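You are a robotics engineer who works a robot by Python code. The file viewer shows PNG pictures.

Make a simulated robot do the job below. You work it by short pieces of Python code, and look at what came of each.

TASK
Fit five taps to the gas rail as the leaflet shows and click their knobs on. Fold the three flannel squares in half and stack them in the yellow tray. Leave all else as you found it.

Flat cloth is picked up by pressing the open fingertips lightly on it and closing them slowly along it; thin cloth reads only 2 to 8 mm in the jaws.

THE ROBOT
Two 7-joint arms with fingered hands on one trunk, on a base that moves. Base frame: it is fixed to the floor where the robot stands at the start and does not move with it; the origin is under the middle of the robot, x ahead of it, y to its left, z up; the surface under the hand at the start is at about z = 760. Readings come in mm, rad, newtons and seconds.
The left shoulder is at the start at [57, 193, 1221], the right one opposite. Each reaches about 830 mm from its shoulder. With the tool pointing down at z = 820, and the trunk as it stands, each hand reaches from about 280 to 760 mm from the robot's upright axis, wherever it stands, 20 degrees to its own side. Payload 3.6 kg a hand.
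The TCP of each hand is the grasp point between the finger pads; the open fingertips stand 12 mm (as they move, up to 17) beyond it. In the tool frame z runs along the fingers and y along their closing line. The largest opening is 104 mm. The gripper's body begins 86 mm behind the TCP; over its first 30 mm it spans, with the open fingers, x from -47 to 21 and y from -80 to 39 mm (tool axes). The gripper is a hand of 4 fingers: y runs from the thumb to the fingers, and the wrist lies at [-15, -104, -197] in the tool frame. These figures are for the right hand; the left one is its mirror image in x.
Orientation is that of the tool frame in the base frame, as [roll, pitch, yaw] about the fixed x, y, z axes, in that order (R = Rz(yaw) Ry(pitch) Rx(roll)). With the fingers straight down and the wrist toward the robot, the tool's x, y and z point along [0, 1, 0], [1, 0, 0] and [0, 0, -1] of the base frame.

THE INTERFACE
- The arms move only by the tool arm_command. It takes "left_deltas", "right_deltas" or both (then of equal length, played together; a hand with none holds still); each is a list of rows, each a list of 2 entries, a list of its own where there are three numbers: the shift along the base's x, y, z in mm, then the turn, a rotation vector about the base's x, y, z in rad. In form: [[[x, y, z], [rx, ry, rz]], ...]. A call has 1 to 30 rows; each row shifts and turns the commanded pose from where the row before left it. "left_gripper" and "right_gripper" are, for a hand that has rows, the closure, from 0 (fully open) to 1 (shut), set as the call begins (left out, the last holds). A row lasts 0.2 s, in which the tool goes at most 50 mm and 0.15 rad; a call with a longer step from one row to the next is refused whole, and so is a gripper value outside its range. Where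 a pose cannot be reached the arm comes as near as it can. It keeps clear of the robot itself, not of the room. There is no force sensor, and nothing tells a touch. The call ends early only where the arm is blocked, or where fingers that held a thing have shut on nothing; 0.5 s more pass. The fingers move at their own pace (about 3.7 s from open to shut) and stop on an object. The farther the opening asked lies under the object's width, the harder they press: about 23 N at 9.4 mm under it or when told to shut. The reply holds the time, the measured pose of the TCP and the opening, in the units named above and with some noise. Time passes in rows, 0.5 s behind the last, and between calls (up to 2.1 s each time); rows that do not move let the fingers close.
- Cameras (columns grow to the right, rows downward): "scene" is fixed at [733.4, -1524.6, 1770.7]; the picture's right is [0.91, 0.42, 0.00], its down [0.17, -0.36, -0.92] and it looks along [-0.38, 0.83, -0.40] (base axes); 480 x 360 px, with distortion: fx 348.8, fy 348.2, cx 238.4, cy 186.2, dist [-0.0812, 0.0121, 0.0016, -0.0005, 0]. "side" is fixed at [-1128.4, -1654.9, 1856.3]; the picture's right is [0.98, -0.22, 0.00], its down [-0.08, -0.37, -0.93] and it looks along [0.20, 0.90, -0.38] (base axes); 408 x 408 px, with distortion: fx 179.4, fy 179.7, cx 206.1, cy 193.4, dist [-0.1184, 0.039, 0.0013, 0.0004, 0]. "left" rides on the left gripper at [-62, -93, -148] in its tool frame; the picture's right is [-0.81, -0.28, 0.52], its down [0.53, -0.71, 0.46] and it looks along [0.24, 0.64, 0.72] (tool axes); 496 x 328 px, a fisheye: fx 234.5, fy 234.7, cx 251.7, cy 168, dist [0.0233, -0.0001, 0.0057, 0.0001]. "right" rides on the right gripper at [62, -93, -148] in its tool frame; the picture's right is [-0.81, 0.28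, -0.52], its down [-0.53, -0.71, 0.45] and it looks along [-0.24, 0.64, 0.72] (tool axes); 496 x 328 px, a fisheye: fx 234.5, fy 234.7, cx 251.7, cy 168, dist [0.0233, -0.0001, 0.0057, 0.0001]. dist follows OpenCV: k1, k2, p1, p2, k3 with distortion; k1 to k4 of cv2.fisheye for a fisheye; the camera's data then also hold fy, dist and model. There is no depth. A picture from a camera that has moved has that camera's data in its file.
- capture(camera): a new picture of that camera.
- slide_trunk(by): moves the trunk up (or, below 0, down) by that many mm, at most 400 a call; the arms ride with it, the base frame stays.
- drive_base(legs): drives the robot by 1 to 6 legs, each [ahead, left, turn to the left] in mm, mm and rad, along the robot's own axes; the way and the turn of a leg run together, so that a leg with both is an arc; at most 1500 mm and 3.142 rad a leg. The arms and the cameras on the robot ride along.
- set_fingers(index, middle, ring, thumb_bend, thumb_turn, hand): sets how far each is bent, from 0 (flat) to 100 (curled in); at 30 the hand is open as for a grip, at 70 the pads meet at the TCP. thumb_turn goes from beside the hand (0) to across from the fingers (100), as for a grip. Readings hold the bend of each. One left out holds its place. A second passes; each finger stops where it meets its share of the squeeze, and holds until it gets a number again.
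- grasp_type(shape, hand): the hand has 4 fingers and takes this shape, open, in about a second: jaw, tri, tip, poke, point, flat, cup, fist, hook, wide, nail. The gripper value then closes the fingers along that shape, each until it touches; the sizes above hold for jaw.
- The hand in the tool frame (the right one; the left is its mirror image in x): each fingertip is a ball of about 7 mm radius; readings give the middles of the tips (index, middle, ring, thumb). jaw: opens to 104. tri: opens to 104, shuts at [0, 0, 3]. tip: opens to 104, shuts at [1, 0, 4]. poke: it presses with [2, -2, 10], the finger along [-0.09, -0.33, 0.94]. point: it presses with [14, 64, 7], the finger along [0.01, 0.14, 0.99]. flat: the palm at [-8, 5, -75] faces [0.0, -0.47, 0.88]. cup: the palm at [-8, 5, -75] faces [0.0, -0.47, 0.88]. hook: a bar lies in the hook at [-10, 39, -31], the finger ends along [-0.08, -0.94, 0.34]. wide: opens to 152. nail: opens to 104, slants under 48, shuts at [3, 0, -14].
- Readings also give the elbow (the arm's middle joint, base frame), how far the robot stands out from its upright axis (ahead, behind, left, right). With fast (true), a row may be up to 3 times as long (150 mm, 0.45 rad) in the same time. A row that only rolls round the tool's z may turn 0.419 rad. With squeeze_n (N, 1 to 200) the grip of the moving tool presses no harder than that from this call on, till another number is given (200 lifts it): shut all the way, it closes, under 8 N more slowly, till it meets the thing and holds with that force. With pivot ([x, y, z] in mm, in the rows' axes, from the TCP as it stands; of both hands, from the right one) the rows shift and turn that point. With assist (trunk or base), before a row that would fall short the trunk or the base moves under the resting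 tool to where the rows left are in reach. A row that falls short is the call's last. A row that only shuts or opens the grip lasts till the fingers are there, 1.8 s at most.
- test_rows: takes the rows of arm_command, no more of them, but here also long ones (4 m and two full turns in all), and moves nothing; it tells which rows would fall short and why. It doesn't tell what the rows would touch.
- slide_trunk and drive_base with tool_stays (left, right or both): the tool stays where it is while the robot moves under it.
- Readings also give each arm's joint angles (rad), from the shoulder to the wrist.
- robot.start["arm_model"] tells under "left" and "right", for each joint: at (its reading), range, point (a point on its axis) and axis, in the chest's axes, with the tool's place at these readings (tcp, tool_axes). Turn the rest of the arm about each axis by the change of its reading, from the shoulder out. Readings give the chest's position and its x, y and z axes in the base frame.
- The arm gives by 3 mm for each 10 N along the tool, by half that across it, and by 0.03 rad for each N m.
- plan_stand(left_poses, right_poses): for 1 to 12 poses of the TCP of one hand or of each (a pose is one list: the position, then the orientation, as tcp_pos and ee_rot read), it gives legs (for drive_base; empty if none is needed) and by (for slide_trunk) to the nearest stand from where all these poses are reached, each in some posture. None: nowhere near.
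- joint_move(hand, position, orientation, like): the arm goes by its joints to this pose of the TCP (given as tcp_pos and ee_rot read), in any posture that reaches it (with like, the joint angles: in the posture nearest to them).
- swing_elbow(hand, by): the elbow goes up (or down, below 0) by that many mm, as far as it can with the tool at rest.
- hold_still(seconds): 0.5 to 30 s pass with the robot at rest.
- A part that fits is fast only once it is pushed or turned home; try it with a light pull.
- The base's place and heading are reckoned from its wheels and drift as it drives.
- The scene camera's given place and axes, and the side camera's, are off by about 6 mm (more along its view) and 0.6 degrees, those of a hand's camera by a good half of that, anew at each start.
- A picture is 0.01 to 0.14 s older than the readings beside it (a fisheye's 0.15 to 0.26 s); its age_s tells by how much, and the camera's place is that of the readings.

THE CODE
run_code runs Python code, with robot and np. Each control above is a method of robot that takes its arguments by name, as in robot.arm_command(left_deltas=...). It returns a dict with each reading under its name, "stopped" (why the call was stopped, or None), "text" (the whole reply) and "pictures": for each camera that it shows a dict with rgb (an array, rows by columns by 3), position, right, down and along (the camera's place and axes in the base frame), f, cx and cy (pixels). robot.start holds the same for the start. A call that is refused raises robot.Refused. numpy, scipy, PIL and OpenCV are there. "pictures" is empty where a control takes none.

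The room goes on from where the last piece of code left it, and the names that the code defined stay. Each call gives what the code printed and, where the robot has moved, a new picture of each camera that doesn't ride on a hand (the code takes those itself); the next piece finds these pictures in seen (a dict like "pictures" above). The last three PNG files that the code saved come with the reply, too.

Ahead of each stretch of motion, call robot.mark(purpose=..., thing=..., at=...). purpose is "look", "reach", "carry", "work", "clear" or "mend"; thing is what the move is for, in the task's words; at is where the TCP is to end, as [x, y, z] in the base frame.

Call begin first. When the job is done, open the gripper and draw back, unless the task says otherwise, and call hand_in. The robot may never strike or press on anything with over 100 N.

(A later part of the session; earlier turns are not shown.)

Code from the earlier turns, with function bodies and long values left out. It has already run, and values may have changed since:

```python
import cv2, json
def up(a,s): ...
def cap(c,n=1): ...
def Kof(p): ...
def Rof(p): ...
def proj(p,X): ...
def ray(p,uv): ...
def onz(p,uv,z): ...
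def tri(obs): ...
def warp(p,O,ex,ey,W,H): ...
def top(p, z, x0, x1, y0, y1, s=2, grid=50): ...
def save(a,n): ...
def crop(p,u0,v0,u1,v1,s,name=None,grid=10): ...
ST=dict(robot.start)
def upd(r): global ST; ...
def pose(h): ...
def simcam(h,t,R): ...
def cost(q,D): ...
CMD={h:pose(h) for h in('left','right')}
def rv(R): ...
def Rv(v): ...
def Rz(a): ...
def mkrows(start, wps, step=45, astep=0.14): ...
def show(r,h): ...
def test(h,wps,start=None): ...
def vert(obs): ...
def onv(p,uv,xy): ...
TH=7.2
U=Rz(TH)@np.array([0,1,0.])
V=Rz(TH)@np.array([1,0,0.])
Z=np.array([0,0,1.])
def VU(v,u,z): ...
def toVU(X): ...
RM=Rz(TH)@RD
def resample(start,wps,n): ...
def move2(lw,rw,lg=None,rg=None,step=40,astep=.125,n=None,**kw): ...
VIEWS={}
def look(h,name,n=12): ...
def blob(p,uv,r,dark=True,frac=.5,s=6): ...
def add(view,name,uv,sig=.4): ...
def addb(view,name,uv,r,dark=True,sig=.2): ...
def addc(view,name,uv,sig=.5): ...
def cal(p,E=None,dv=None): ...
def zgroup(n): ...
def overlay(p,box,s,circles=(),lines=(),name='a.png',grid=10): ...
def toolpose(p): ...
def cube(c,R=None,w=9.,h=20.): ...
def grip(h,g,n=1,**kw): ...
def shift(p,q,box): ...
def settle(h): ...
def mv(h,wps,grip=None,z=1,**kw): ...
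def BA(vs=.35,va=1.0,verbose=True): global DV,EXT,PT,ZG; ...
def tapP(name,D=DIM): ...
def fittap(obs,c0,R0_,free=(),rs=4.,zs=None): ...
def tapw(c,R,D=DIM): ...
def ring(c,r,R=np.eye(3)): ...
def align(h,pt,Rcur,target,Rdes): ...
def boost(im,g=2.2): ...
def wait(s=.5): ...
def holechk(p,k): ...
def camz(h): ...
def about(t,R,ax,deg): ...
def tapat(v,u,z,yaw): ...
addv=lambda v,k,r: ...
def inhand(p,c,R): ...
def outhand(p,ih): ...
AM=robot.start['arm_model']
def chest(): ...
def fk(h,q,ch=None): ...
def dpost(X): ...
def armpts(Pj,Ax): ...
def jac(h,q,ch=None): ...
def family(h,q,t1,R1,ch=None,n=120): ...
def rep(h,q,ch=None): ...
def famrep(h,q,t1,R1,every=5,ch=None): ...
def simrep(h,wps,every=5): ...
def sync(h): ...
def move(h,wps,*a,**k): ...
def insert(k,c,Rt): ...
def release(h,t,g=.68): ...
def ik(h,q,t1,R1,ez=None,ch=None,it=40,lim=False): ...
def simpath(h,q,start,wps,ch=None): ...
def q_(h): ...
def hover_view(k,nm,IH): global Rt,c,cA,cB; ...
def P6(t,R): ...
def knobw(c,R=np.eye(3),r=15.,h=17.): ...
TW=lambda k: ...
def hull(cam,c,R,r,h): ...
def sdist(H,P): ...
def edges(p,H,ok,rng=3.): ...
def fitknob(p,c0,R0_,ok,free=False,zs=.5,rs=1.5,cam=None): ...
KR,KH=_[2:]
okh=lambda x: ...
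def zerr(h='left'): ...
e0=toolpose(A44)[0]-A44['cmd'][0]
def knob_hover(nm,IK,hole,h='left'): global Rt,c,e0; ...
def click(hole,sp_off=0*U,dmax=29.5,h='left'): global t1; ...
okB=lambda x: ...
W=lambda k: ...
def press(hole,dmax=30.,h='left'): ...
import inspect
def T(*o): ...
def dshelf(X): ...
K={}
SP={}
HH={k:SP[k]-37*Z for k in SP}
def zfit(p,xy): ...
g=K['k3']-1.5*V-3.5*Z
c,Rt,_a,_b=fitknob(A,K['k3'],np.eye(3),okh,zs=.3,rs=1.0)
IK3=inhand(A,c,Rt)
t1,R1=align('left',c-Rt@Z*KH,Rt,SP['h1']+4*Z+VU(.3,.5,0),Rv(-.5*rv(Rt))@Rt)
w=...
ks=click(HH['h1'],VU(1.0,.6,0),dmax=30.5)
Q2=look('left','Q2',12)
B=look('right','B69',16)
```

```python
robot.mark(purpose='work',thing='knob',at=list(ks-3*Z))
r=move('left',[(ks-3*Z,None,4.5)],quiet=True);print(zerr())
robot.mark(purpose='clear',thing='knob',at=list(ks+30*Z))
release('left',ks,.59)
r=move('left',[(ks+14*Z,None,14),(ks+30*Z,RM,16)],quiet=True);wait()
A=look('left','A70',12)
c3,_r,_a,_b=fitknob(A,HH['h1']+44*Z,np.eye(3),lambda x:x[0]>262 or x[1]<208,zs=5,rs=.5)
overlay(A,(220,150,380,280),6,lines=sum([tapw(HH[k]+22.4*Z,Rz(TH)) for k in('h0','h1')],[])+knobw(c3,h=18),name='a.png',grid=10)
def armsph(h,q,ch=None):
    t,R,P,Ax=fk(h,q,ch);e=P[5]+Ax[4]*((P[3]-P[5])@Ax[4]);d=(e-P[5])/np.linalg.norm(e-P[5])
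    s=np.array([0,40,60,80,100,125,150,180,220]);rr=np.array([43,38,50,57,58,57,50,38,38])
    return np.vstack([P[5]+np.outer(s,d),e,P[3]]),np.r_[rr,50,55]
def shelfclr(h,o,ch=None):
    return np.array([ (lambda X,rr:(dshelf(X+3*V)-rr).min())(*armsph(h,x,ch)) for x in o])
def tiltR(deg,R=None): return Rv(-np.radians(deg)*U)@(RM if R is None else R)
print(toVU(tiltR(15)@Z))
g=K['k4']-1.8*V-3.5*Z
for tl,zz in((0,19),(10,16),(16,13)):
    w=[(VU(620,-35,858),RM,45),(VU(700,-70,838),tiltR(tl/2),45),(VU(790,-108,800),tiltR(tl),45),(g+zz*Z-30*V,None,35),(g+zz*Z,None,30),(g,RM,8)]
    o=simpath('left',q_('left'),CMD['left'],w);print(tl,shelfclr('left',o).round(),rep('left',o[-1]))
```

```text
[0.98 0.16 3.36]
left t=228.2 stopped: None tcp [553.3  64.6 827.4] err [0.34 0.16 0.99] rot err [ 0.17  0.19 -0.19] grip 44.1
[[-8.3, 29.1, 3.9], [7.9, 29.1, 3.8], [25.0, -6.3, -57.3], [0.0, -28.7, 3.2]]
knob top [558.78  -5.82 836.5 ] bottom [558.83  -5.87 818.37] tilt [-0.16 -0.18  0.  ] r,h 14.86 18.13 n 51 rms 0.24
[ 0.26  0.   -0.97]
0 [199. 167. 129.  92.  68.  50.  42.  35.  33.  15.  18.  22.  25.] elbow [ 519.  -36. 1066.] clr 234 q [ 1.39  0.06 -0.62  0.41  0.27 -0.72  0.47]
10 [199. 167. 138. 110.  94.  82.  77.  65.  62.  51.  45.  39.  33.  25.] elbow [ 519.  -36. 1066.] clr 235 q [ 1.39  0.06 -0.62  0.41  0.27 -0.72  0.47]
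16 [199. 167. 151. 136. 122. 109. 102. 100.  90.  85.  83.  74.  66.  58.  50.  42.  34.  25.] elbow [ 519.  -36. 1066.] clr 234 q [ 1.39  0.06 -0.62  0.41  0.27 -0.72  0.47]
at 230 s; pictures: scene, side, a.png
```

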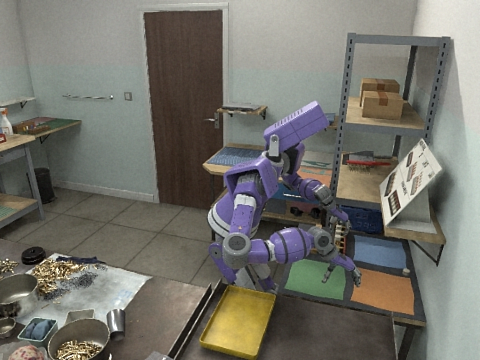

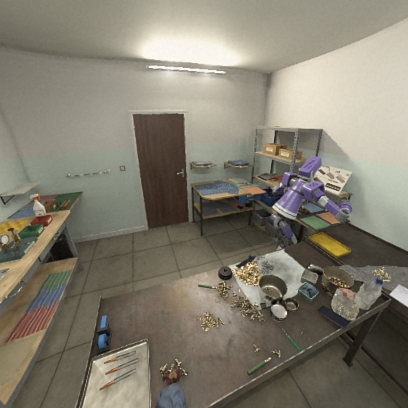

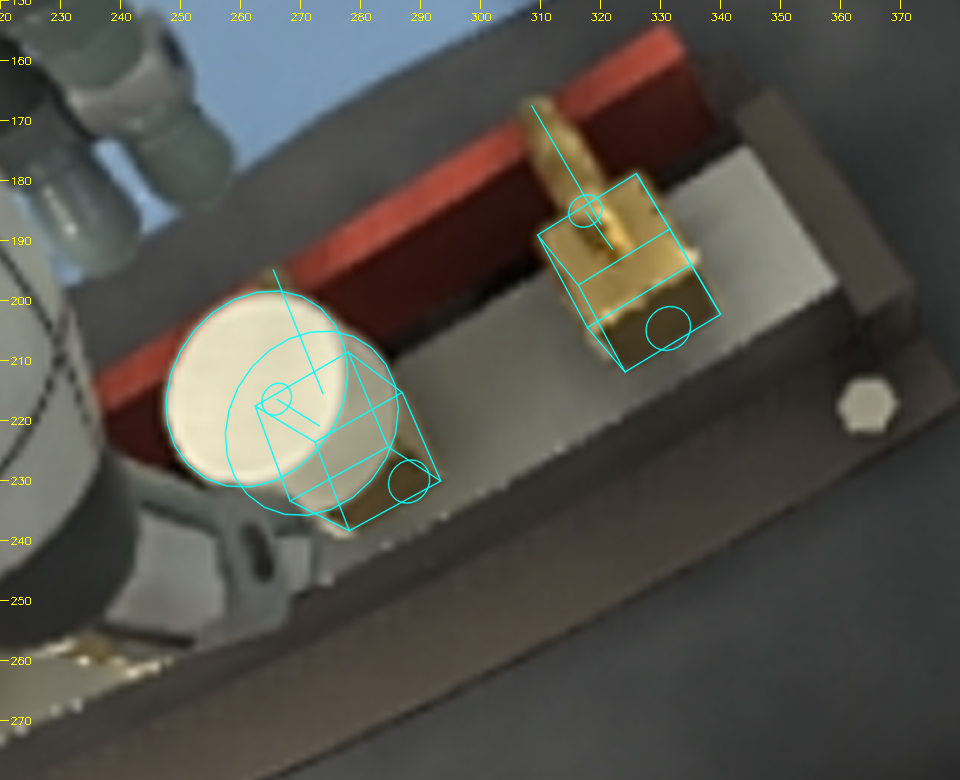

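```python
tl,zz=10,16
w=[(VU(620,-35,858),RM,45),(VU(700,-70,838),tiltR(tl/2),45),(VU(790,-108,800),tiltR(tl),45),(g+zz*Z-30*V,None,35),(g+zz*Z,None,16),(g,RM,8)]
print(test('left',w))
robot.mark(purpose='reach',thing='knob',at=list(g))
r=move('left',w);print(rep('left',q_('left')))
if np.linalg.norm(pose('left')[0]-g)<3:
    grip('left',1.0);wait()
    A=look('left','A71',16)
    c,Rt,_a,_b=fitknob(A,K['k4'],np.eye(3),okh,zs=.3,rs=1.0);IK4=inhand(A,c,Rt);print(IK4[0],toVU(toolpose(A)[0]-g))
    overlay(A,(200,110,320,250),6,lines=knobw(c,Rt,h=18),name='a.png',grid=5)
S=cap('scene',12);S['h']='scene';crop(S,290,190,450,290,7,'b.png')
```

```text
every row is in reach
left fingertips at the last pose, as now bent (base frame): [[927.0, -13.0, 771.0], [924.0, 3.0, 771.0], [887.0, 16.0, 830.0], [868.0, -12.0, 772.0]]
left t=232.7 stopped: None tcp [895.9 -10.  775.3] err [-0.15 -1.13  0.78] rot err [ 0.33 -0.74  0.2 ] grip 41.2
elbow [ 516.  -38. 1066.] clr 238 q [ 1.38  0.05 -0.59  0.41  0.22 -0.71  0.48]
left t=234.8 stopped: None tcp [896.7  -8.1 775.1] err [0.65 0.77 0.58] rot err [0.16 0.11 0.09] grip 22.5
[[-8.9, 14.4, 4.7], [9.1, 13.9, 3.9], [25.0, -7.2, -60.1], [0.1, -22.7, 3.9]]
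knob top [ 887.04 -120.28  778.03] bottom [ 887.58 -120.49  759.91] tilt [-0.66 -1.7   0.  ] r,h 14.86 18.13 n 43 rms 0.25
[ 0.65 -1.81 -3.22] [0.96 0.18 0.29]
at 235 s; pictures: scene, side, a.png, b.png
```

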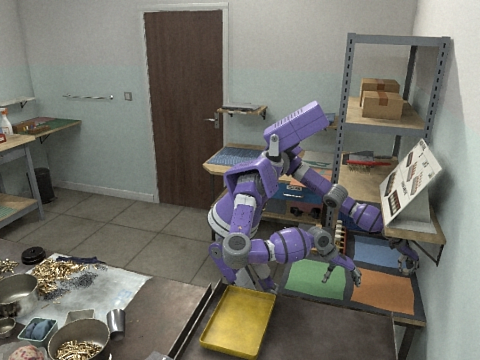

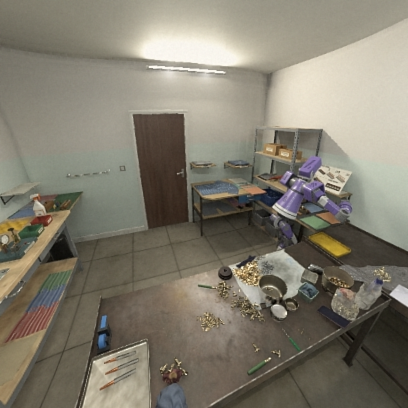

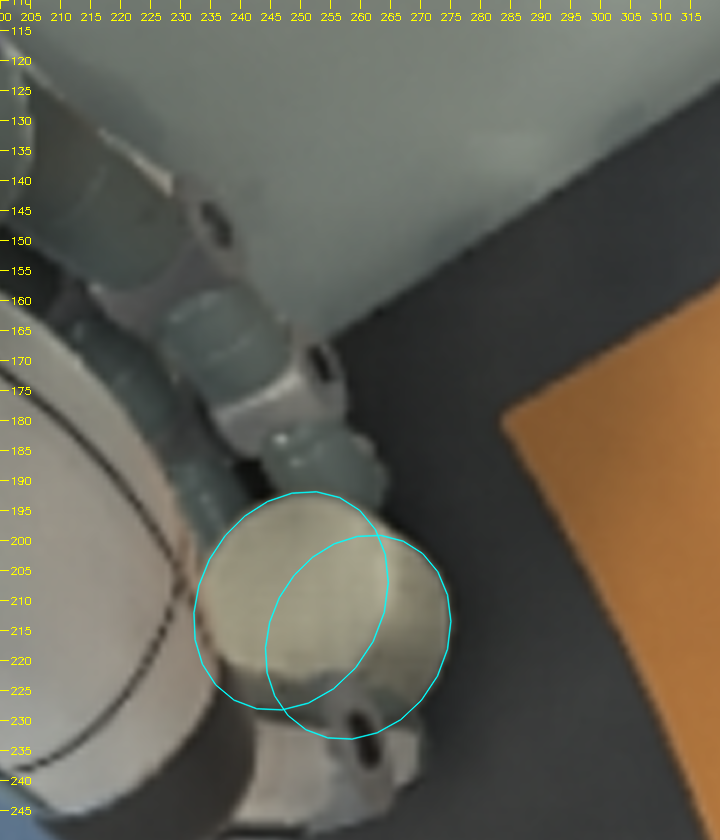

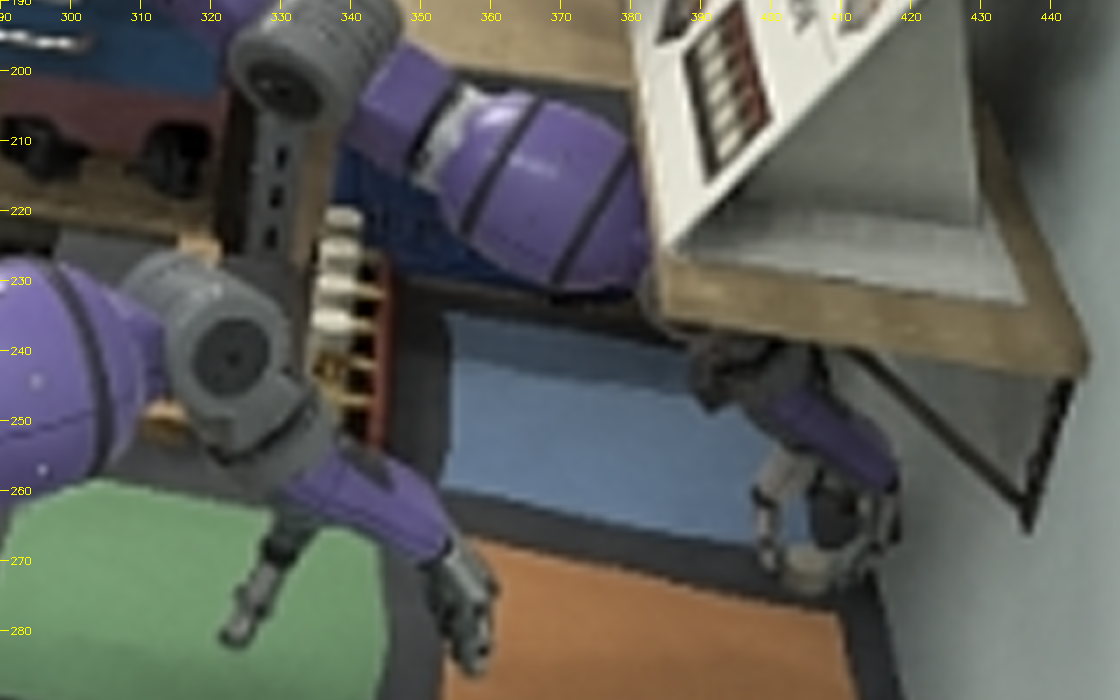

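```python
t1,R1=align('left',c-Rt@Z*KH,Rt,SP['h0']+4*Z+VU(.3,.5,0),Rv(-.5*rv(Rt))@Rt)
w=[(g+8*Z-6*V,tiltR(2),11),(VU(845,-117,790),tiltR(7),38),(VU(770,-105,810),tiltR(7),45),(VU(690,-88,843),tiltR(3),45),(VU(610,-68,855),R1,45),(t1+12*V+3*Z,R1,28),(t1,R1,13)]
o=simpath('left',q_('left'),CMD['left'],w);print(shelfclr('left',o).round(),rep('left',o[-1]));print(test('left',w)[:200])
robot.mark(purpose='carry',thing='knob',at=list(t1))
r=move('left',w);wait()
A=knob_hover('72',IK4,HH['h0']);print(toVU(SP['h0']),e0)
```

```text
[ 33.  51.  56.  57.  71.  87. 111. 142. 174. 193. 212. 224.] elbow [290. 174. 965.] clr 168 q [ 0.38  0.66 -0.49  2.38  0.09 -1.56  0.88]
every row is in reach
left fingertips at the last pose, as now bent (base frame): [[579.0, 5.0, 844.0], [577.0, 24.0, 846.0], [556.0, 36.0, 913.0], [542.0, 9.0, 846.0]]
left t=238.2 stopped: None tcp [564.4  11.8 848.8] err [0.78 0.46 1.02] rot err [ 0.08 -0.06 -0.2 ] grip 18.2
[[-9.3, 14.2, 3.5], [9.3, 14.3, 3.7], [24.8, -3.5, -65.8], [-0.5, -22.4, 2.5]] elbow [298. 183. 972.] clr 159 q [ 0.41  0.7  -0.52  2.38  0.11 -1.55  0.92]
knob top [560.01 -58.89 851.42] bottom [560.78 -59.14 833.31] tilt [-0.33 -1.51  0.  ] r,h 14.86 18.13 n 40 rms 0.36
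hole [559.78 -59.2  792.18]
[559.78 -59.2  829.18] [1.26 0.13 0.39]
at 239 s; pictures: scene, side, a.png
```

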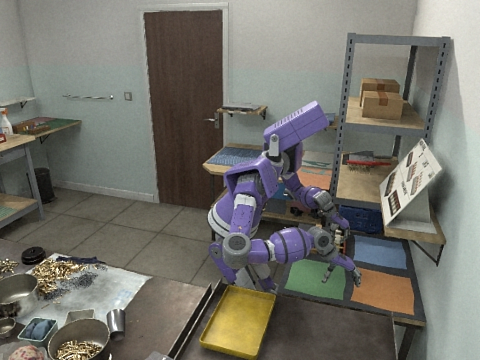

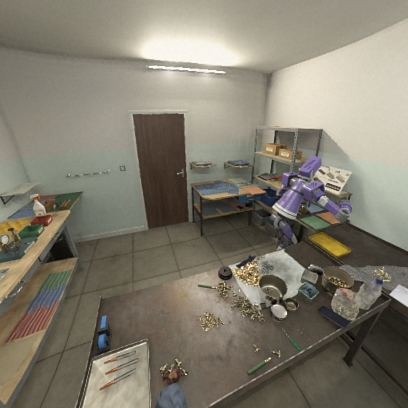

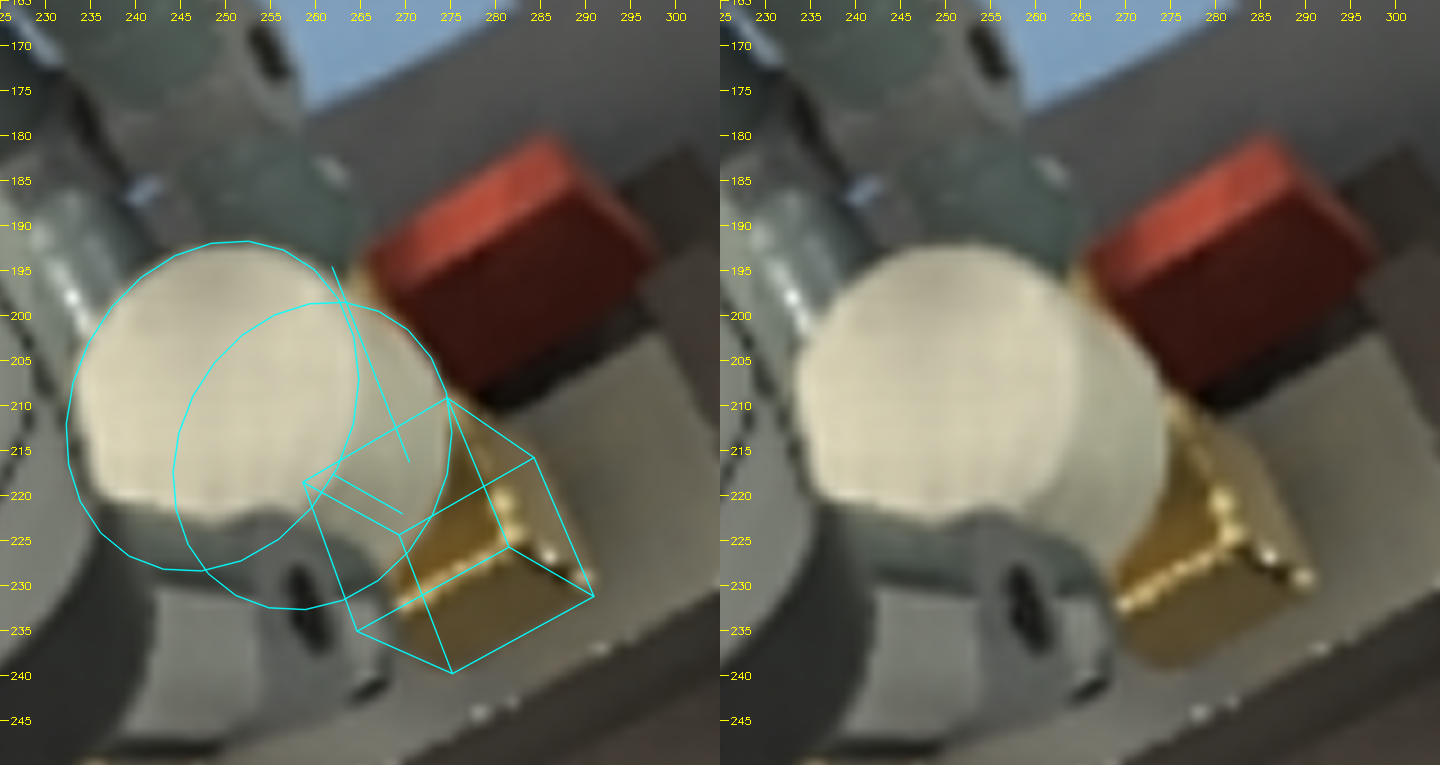

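```python
ok2=lambda x:(x[0]>237 and x[0]<260.5 and x[1]<205) or (x[0]>269.5 and x[1]<207.5) or (x[0]>269.5 and 214<x[1]<226) or (x[0]<236 and 204<x[1]<210)
c0,R0_=outhand(A,IK4)
for rs in(.3,1.5): fitknob(A,c0,R0_,ok2,zs=.4,rs=rs)
fitknob(A,c0,R0_,ok2,zs=4,rs=1.5)
A71=VIEWS['A71']
fitknob(A71,K['k4'],np.eye(3),lambda x:(x[0]>237 and x[1]<214) or (x[0]>268.5 and x[1]<222),zs=.3,rs=.3)
fitknob(A71,K['k4'],np.eye(3),lambda x:(x[0]>237 and x[1]<214) or (x[0]>268.5 and x[1]<222),zs=4,rs=1.5)
c,Rt,_a,_b=fitknob(A,c0,R0_,ok2,zs=.4,rs=1.)
overlay(A,(225,180,295,245),14,lines=knobw(c,Rt,h=18.1),name='a.png',grid=5)
```

```text
knob top [560.1  -58.85 851.52] bottom [560.4  -59.   833.39] tilt [-0.02 -0.05  0.  ] r,h 14.86 18.13 n 36 rms 0.27
knob top [560.   -58.87 851.51] bottom [560.58 -59.02 833.38] tilt [-0.04 -0.93  0.  ] r,h 14.86 18.13 n 36 rms 0.25
knob top [559.84 -58.96 851.77] bottom [560.37 -59.1  833.65] tilt [ 0.01 -0.76  0.  ] r,h 14.86 18.13 n 36 rms 0.26
knob top [ 887.27 -120.36  778.02] bottom [ 887.32 -120.4   759.89] tilt [-0.13 -0.13  0.  ] r,h 14.86 18.13 n 41 rms 0.31
knob top [ 886.99 -120.24  777.86] bottom [ 887.85 -120.46  759.75] tilt [-0.69 -2.74  0.  ] r,h 14.86 18.13 n 41 rms 0.23
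knob top [560.06 -58.84 851.52] bottom [560.5  -59.01 833.39] tilt [-0.11 -0.46  0.  ] r,h 14.86 18.13 n 36 rms 0.26
at 239 s; pictures: a.png
```

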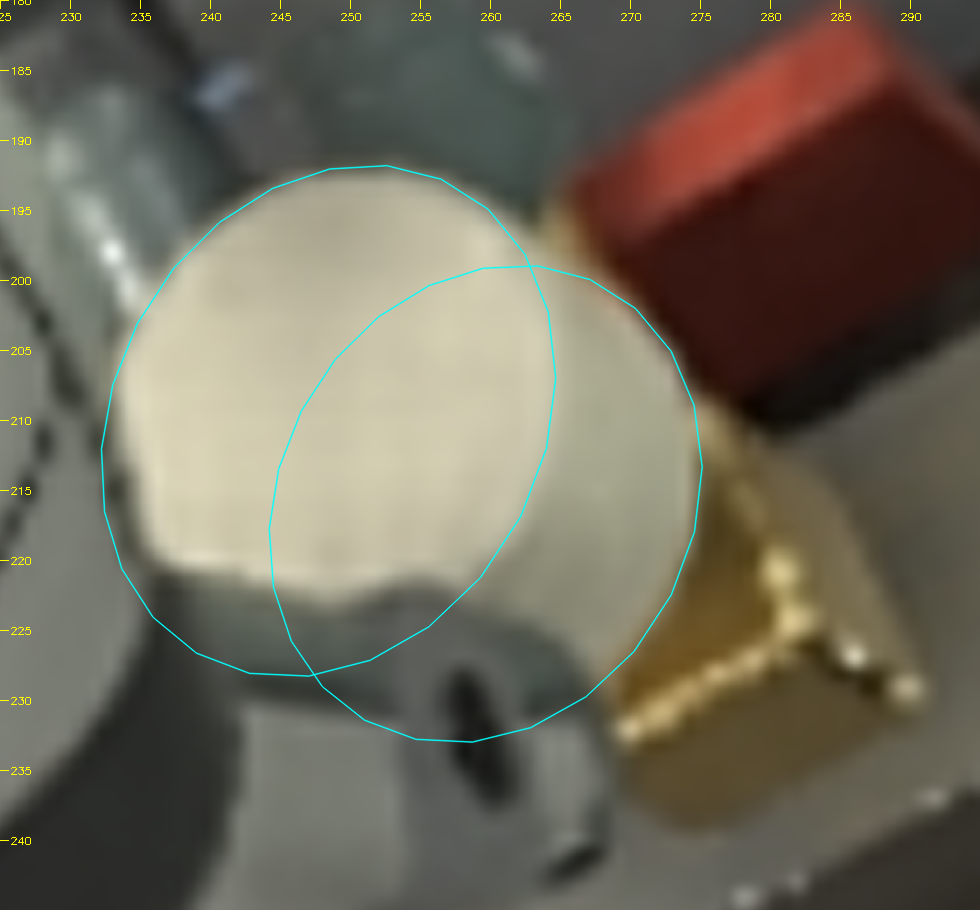

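```python
src=inspect.getsource(click).replace('d0-4+2','d0-6.5+2');exec(src)
IKc=inhand(A,c,Rt)
ks=click(HH['h0'],VU(.85,.45,0),dmax=30.5)
print(ks)
if ks is not False:
    save(np.hstack([boost(crop(p,255,195,295,240,16,None,5),1.6) for p in (VIEWS['P'],VIEWS['Q'])]),'b.png')
    for p in (VIEWS['P'],VIEWS['Q']): print(proj(cal(p),np.array([HH['h0']+VU(-9,-9,z) for z in (0,3)])).round(1).tolist())
    B=look('right','B73',16)
    save(np.hstack([boost(crop(p,0,0,60,60,10,None,10)) for p in (VIEWS['B64'],B)]),'c.png')
```

```text
entry [-0.24  0.23 -0.02]
press [ 3.66  0.32 13.62] F 46 hand depth 16.8769893619924
knob top [560.77 -59.06 834.72] bottom [561.79 -59.3  816.61] tilt [-0.35 -1.41  0.  ] r,h 14.86 18.13 n 42 rms 0.3
knob at [560.8 -59.1 834.7]
knob top [560.98 -59.64 840.63] bottom [561.4  -59.53 822.5 ] tilt [ 0.68 -0.27  0.  ] r,h 14.86 18.13 n 42 rms 0.13
pull [ 0.77 -0.17  0.35] [561.  -59.6 840.6]
[563.4   11.51 828.28]
[[283.6, 228.5], [282.2, 227.7]]
[[286.2, 228.6], [284.8, 227.9]]
at 244 s; pictures: scene, side, a.png, b.png, c.png
```

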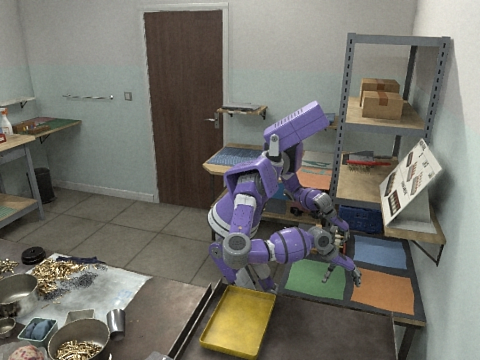

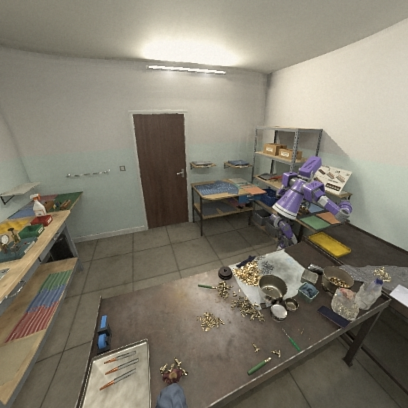

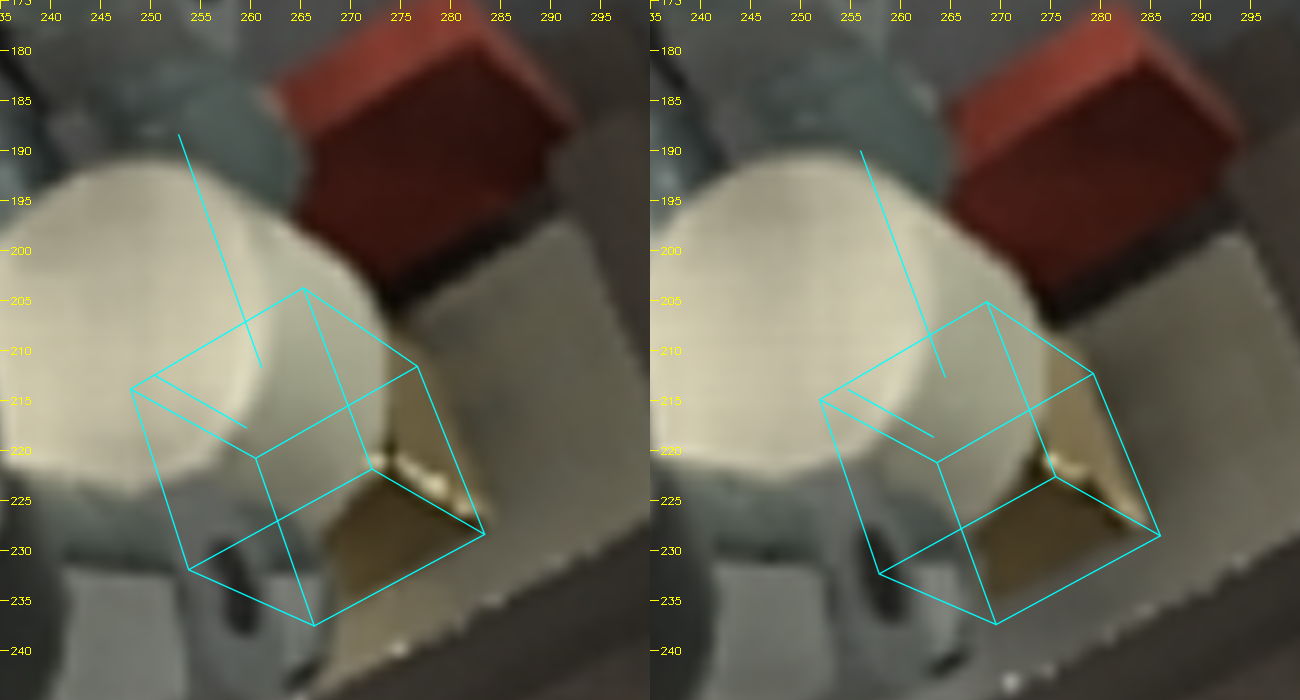

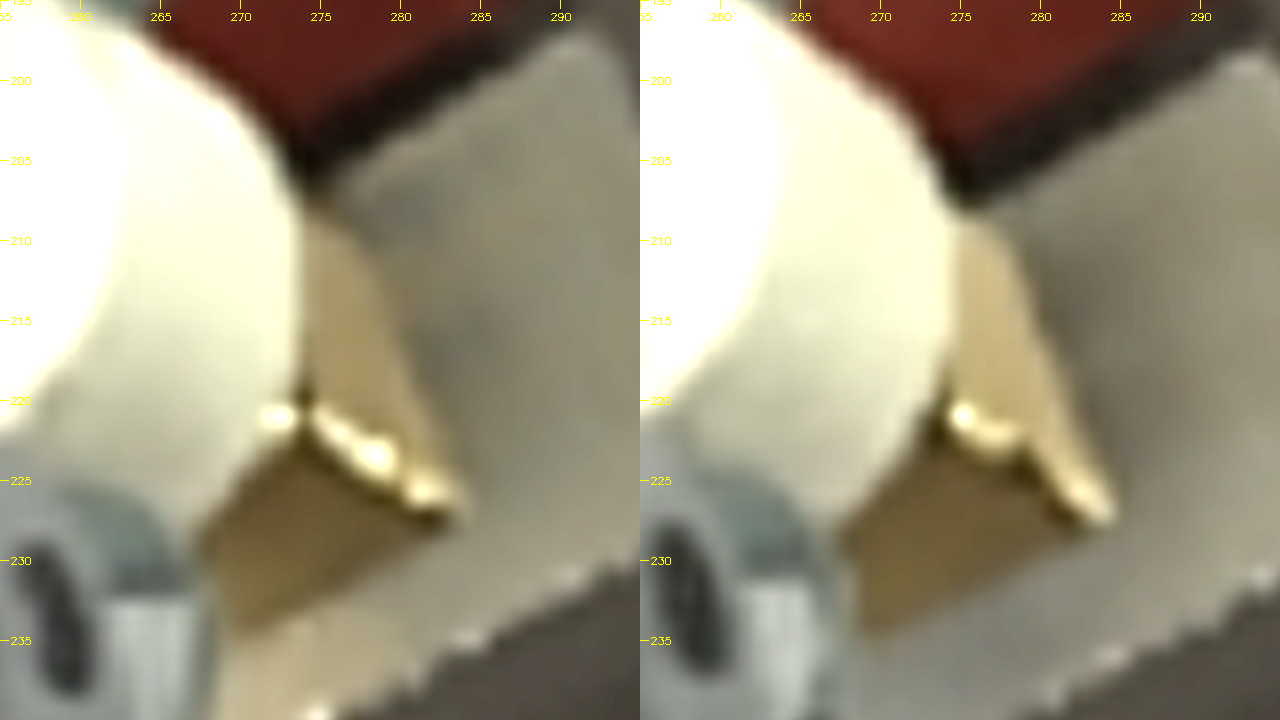

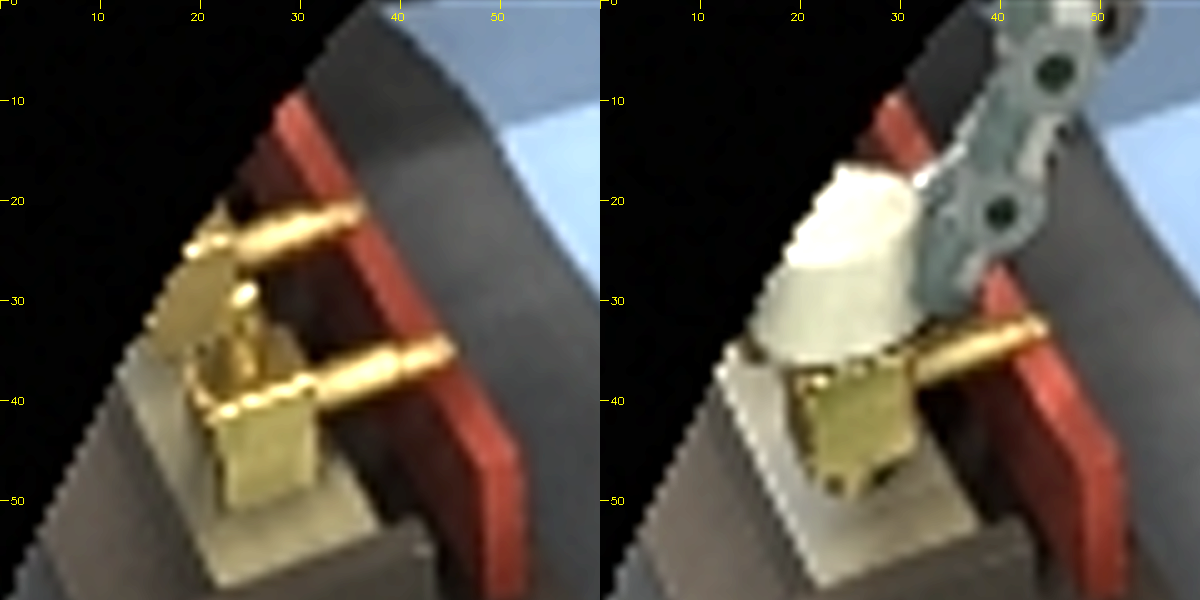

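```python
robot.mark(purpose='work',thing='knob',at=list(ks-3*Z))
r=move('left',[(ks-3*Z,None,4.5)],quiet=True);print(zerr())
robot.mark(purpose='clear',thing='knob',at=list(ks+32*Z))
release('left',ks,.55)
r=move('left',[(ks+14*Z,None,14),(ks+34*Z,RM,20)]);wait()
A=look('left','A74',12)
c3,_r,_a,_b=fitknob(A,HH['h0']+44*Z,np.eye(3),lambda x:x[0]>262 or x[1]<208,zs=5,rs=.5)
crop(A,0,0,496,328,2.5,'a.png',40)
B=look('right','B74',16);crop(B,0,0,496,328,2.5,'b.png',40)
S=cap('scene',16);S['h']='scene';crop(S,310,205,370,270,12,'c.png')
```

```text
[0.87 0.12 3.39]
left t=246.2 stopped: None tcp [564.3  12.  829.5] err [0.9  0.49 1.22] rot err [ 0.08 -0.    0.11] grip 46.3
[[-9.3, 29.7, 4.4], [9.6, 30.3, 4.1], [24.4, -6.3, -55.3], [-0.1, -32.1, 3.0]]
left t=246.9 stopped: None tcp [564.4  12.8 863.8] err [1.   1.29 1.52] rot err [ 0.   -0.02 -0.08] grip 46.9
knob top [558.88 -59.52 836.53] bottom [558.9  -59.55 818.4 ] tilt [-0.11 -0.07  0.  ] r,h 14.86 18.13 n 46 rms 0.23
at 247 s; pictures: scene, side, a.png, b.png, c.png
```

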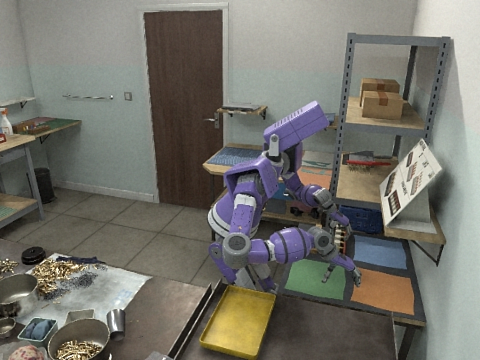

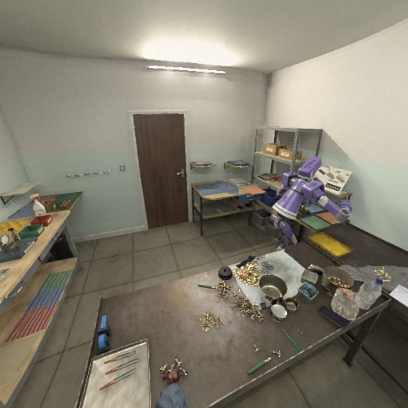

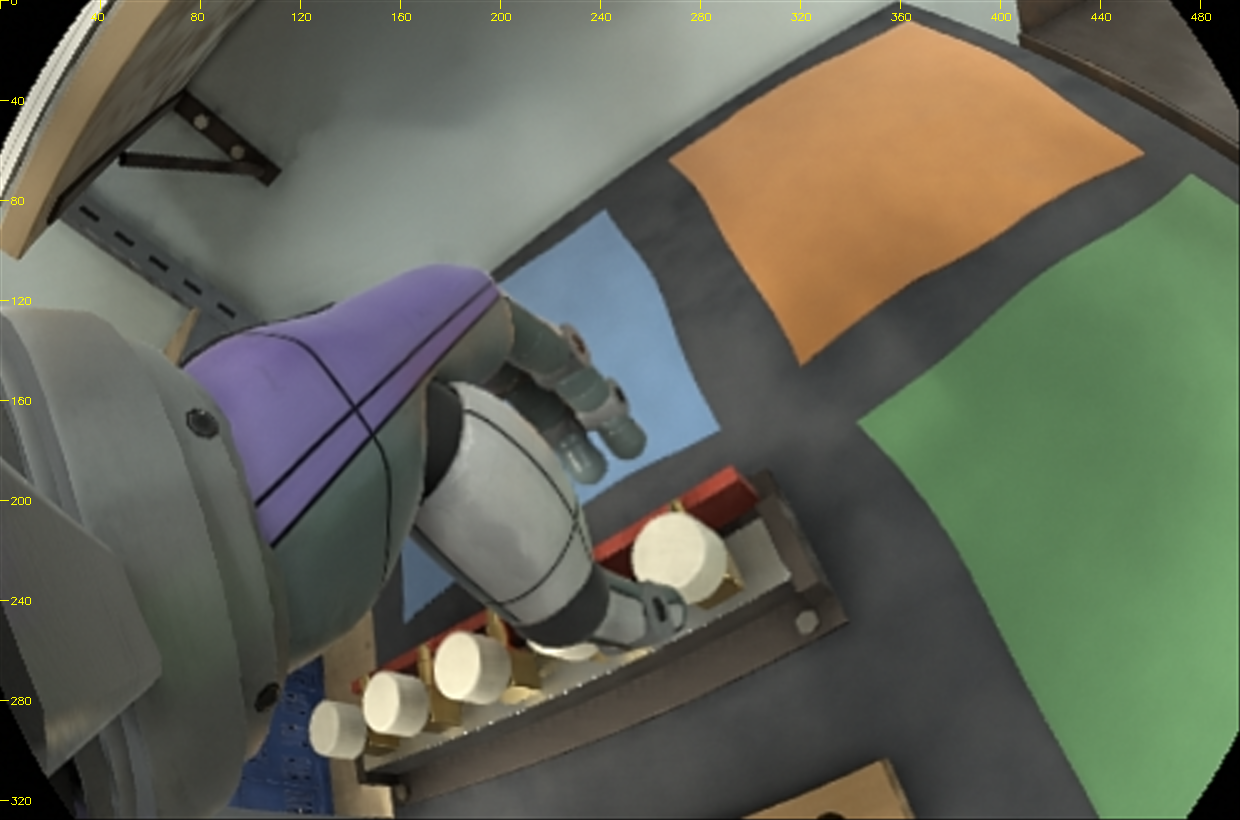

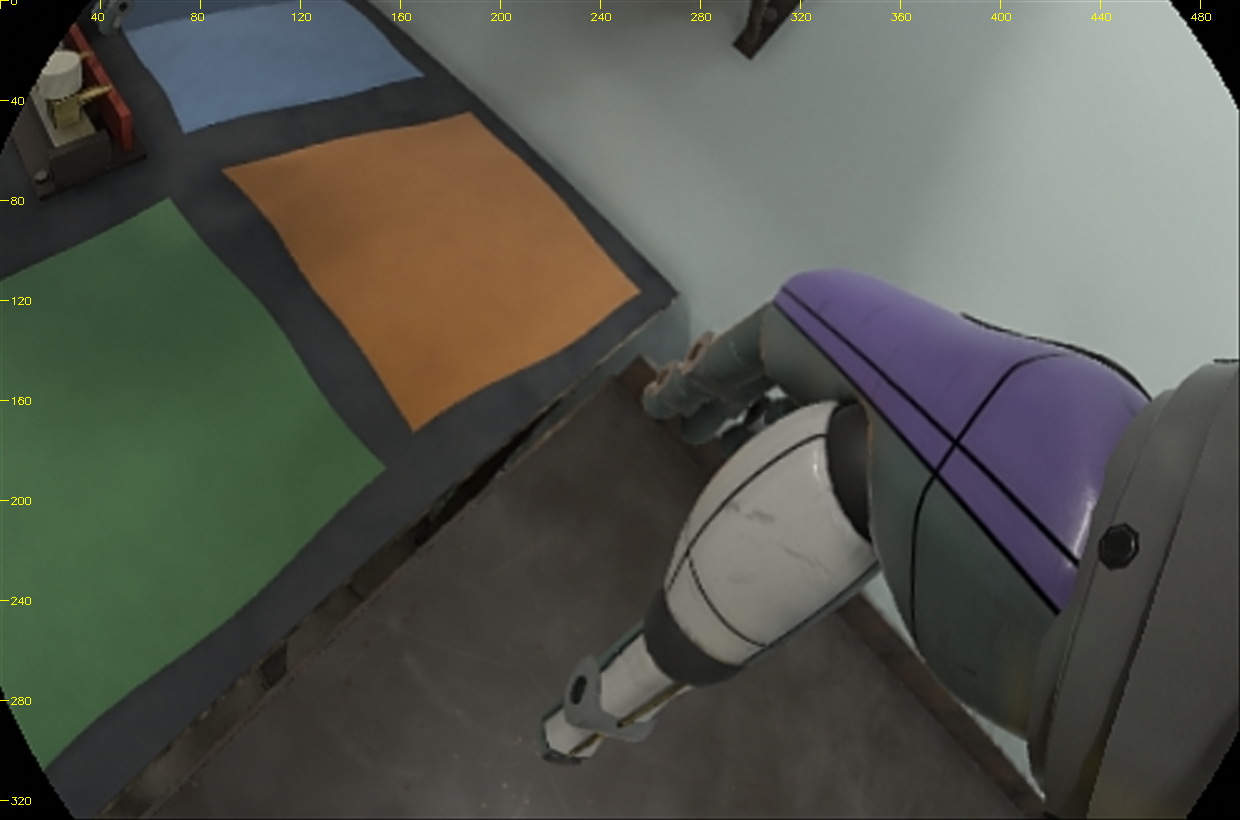

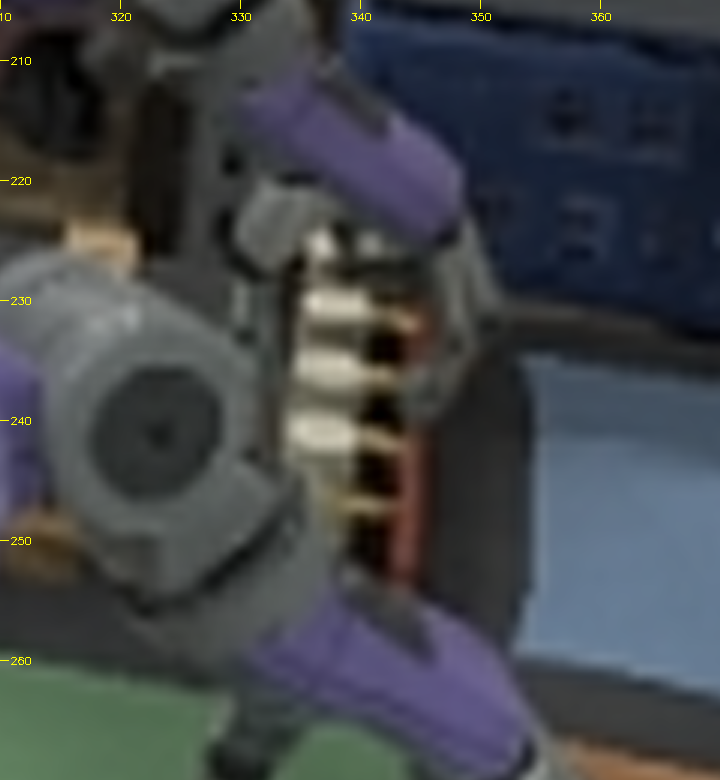

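```python
def topv(p,z,v0,v1,u0,u1,s=2,grid=50):
    W=int((u1-u0)*s);Hh=int((v1-v0)*s)
    im=warp(cal(p),VU(v1,u1,z),-U/s,-V/s,W,Hh).copy()
    if grid:
        for v in np.arange(np.ceil(v0/grid)*grid,v1,grid):
            j=int(round((v1-v)*s));cv2.putText(im,str(int(v)),(2,j+4),0,.4,(255,255,0),1)
            for u in np.arange(np.ceil(u0/grid)*grid,u1,grid): cv2.drawMarker(im,(int(round((u1-u)*s)),j),(0,255,255),cv2.MARKER_CROSS,5,1)
        for u in np.arange(np.ceil(u0/grid)*grid,u1,grid): cv2.putText(im,str(int(u)),(int(round((u1-u)*s))-14,12),0,.4,(255,255,0),1)
    return im
save(np.hstack([topv(p,762,330,950,-460,-100,1.8) for p in (VIEWS['A74'],VIEWS['B74'])]),'a.png')
dl=VU(-3,5,0)
LP=[P6(VU(v,-547,z)+dl,R) for v,z,R in((335,900,RM),(250,825,RM),(195,785,tiltR(20)))]
RP=[P6(VU(v,-747,z)+dl,R) for v,z,R in((335,900,RM),(250,825,RM),(195,785,tiltR(20)))]
print(robot.plan_stand(left_poses=LP,right_poses=RP)['text'][:300])
print(ST['robot x, y, heading'],ST['chest position'])
```

```text
legs: [[-375.0, -225.0, 0.0], [0.0, 0.0, -0.262]]
by: -200.0
[188.2, -165.3, -0.001] [227.1, -163.3, 1228.3]
at 247 s; pictures: scene, side, a.png
```

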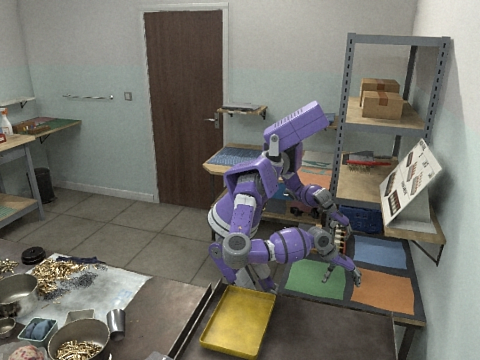

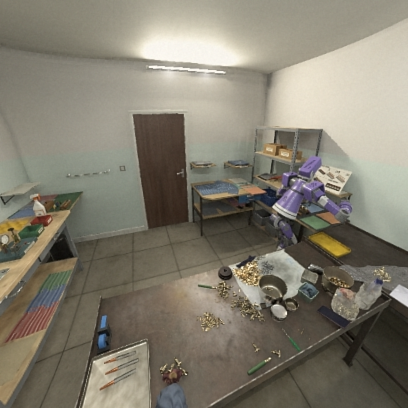

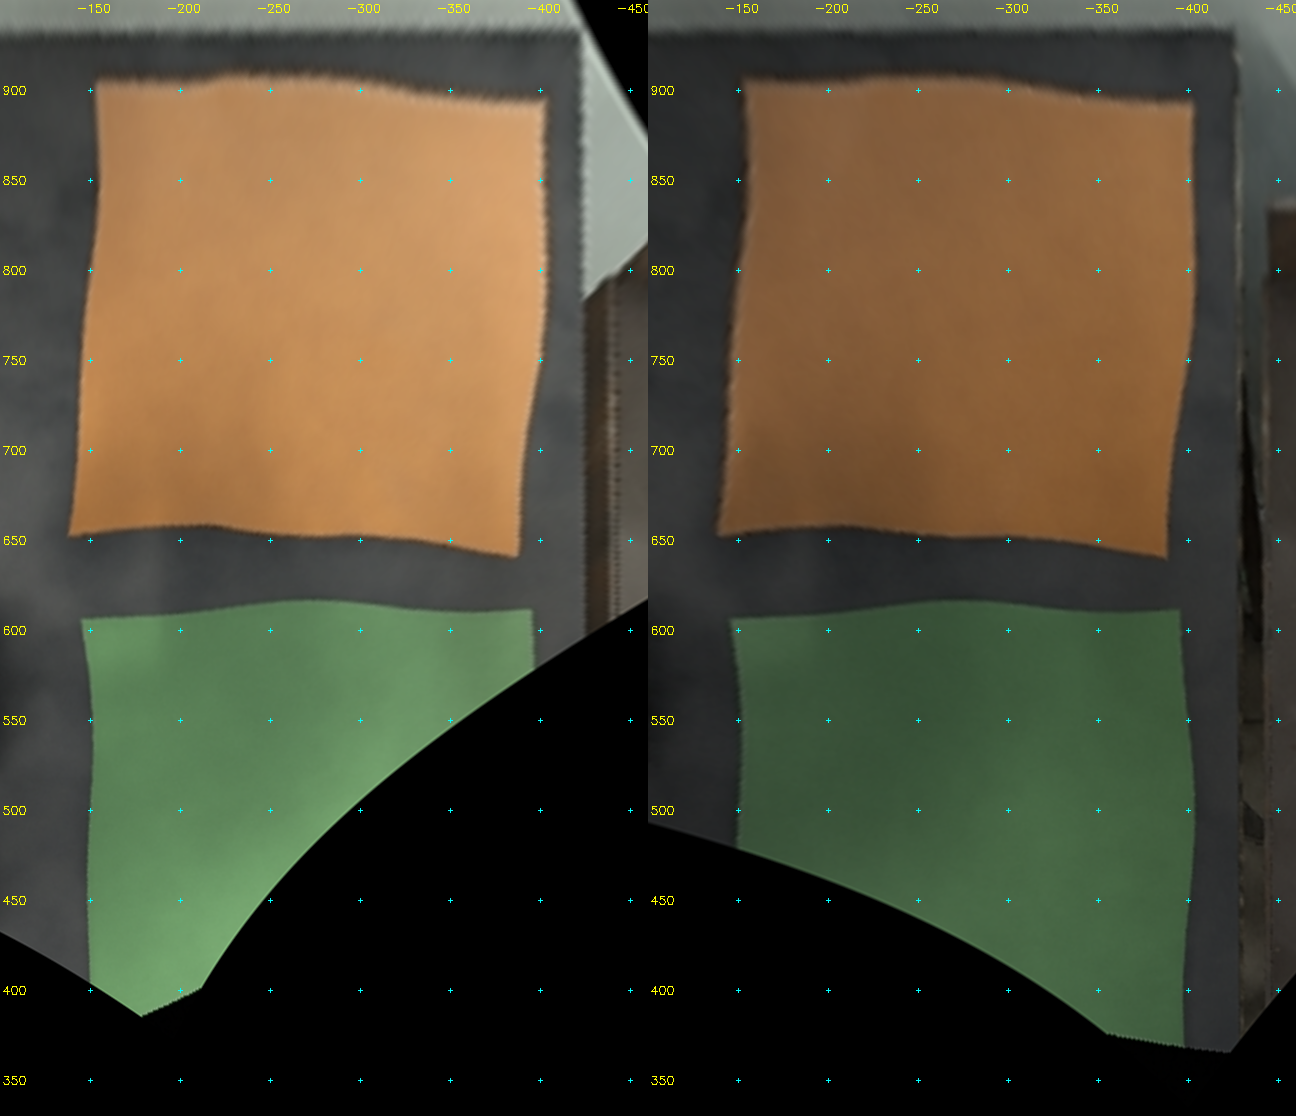

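```python
def base_now():
    x,y,hd=ST['robot x, y, heading'];return np.array([x,y,0.]),np.degrees(hd)
def standT(bv,bu,psi):
    # returns chest for stand; psi relative to V
    b,hd=base_now();cp,cR=chest();dR=Rz(TH+psi-hd);return (VU(bv,bu,0)+dR@(cp-b),dR@cR),dR
def rel(bv,bu,psi):
    b,hd=base_now();dR=Rz(TH+psi-hd);return lambda t,R:(b+dR.T@(t-VU(bv,bu,0)),dR.T@R)
import io,contextlib
def simq(h,q,start,wps,ch=None):
    rows,end=mkrows(start,[(w[0],w[1]) for w in wps],20,.07);t,R=start;q=np.array(q,float);out=[];em=[]
    for d,a in rows:
        t=t+d;R=Rv(a)@R;q,e=ik(h,q,t,R,None,ch,8,True);out.append(q.copy());em.append(e)
    return np.array(out),np.array(em)
pickL=[(VU(781,-172,800),RM),(VU(781,-172,771),RM),(VU(700,-172,900),RM),(VU(640,-172,930),RM)]
pickR=[(VU(769,-372,800),RM),(VU(769,-372,771),RM),(VU(690,-372,900),RM),(VU(630,-372,930),RM)]
oL,eL=simq('left',q_('left'),CMD['left'],pickL);oR,eR=simq('right',q_('right'),CMD['right'],pickR)
print(oL[-1].round(2),oR[-1].round(2),eL.max(),eR.max())
rg=np.array(AM['left']['range'])
def deliv(uu): return [(VU(345,uu,920),RM),(VU(250,uu,825),RM),(VU(185,uu,785),tiltR(20))]
for bv,psi in [(a,b) for b in(-40,-55,-70,-85) for a in(-60,20,100,160)]:
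    f=rel(bv,-185,psi);s=''
    for h,o,pk,uu in(('left',oL,pickL,-542),('right',oR,pickR,-742)):
        w=[f(*x) for x in deliv(uu)]
        o1,e1=simq(h,o[-1],pk[-1],w[:1]);o2,e2=simq(h,o1[-1],w[0],w[1:])
        mg=np.minimum(o2-rg[:,0],rg[:,1]-o2).min(0)
        s+=' | %s e%.0f mg%.2f(j%d) q%s'%(h[0],e2.max(),mg.min(),mg.argmin()+1,o2[-1].round(1))
    print(bv,psi,s)
```

```text
[ 0.9   0.3  -0.67  2.14  0.08 -1.88  0.84] [ 0.98  0.64 -0.68  2.14  0.48 -1.58  0.75] 0.0029279102988553026 0.006885203476085531
-60 -40  | l e0 mg0.03(j2) q[ 0.8 -0.4 -1.2  1.1 -0.7 -1.9  1.8] | r e0 mg0.86(j6) q[ 0.7  0.7 -0.4  1.3  1.6 -0.7 -1.1]
20 -40  | l e22 mg0.03(j2) q[ 0.8 -0.4 -1.4  1.2 -0.6 -2.   1.9] | r e0 mg0.83(j6) q[ 0.4  0.9 -0.2  1.4  1.8 -0.7 -1.2]
100 -40  | l e58 mg0.04(j2) q[ 0.6 -0.4 -1.5  1.3 -0.7 -1.9  1.9] | r e0 mg0.79(j5) q[ 0.2  1.  -0.   1.5  2.1 -0.7 -1.4]
160 -40  | l e84 mg0.05(j2) q[ 0.6 -0.4 -1.6  1.4 -0.7 -2.   2. ] | r e0 mg0.62(j5) q[-0.1  1.   0.1  1.5  2.2 -0.8 -1.6]
-60 -55  | l e0 mg0.06(j6) q[ 0.6 -0.3 -0.8  1.3 -1.1 -1.8  1.6] | r e0 mg0.40(j2) q[ 1.   0.4 -0.5  1.1  1.5 -0.8 -1.1]
20 -55  | l e1 mg0.03(j2) q[ 0.6 -0.4 -1.   1.2 -0.9 -2.   1.8] | r e0 mg0.72(j2) q[ 0.8  0.6 -0.5  1.3  1.6 -0.8 -1.2]
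100 -55  | l e38 mg0.03(j6) q[ 0.6 -0.4 -1.2  1.3 -0.9 -2.   1.9] | r e0 mg0.79(j6) q[ 0.7  0.8 -0.4  1.3  1.8 -0.9 -1.3]
160 -55  | l e85 mg0.05(j6) q[ 1.4 -0.4 -2.   1.4  0.7 -1.9  2.8] | r e0 mg0.78(j6) q[ 0.5  0.9 -0.3  1.4  1.9 -0.9 -1.4]
-60 -70  | l e0 mg0.04(j6) q[ 1.7  0.1 -2.2  1.5  1.  -1.9  2.9] | r e56 mg0.04(j5) q[ 1.5 -0.2 -2.   0.1  2.8 -0.8 -1.5]
20 -70  | l e7 mg0.04(j6) q[ 1.6 -0.2 -2.2  1.4  1.1 -2.   2.9] | r e0 mg0.26(j2) q[ 1.1  0.3 -0.6  1.   1.5 -1.  -1.3]
100 -70  | l e22 mg0.03(j2) q[ 0.5 -0.4 -0.9  1.3 -1.1 -2.   1.8] | r e0 mg0.57(j2) q[ 1.   0.5 -0.6  1.1  1.6 -1.  -1.3]
160 -70  | l e50 mg0.03(j2) q[ 0.5 -0.4 -1.   1.3 -1.  -2.   1.9] | r e0 mg0.75(j2) q[ 0.9  0.6 -0.5  1.1  1.7 -1.1 -1.4]
-60 -85  | l e30 mg0.03(j6) q[ 1.6  0.4 -2.   1.7  0.9 -2.   2.9] | r e84 mg0.04(j2) q[ 1.2 -0.4 -0.1  0.5  0.8 -1.  -1.5]
20 -85  | l e37 mg0.04(j6) q[ 1.6  0.1 -2.1  1.5  1.2 -1.9  2.9] | r e37 mg0.06(j5) q[ 1.5 -0.1 -1.8  0.2  2.8 -0.9 -1.8]
100 -85  | l e40 mg0.04(j6) q[ 1.6 -0.2 -2.2  1.2  1.3 -2.   2.9] | r e0 mg0.13(j2) q[ 1.4  0.2 -1.2  0.7  2.1 -0.9 -1.6]
160 -85  | l e42 mg0.04(j6) q[ 0.4 -0.4 -0.7  1.4 -1.2 -2.   1.9] | r e0 mg0.35(j2) q[ 1.2  0.2 -0.7  0.8  1.6 -1.2 -1.5]
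at 247 s; pictures: none, as the robot has not moved
```

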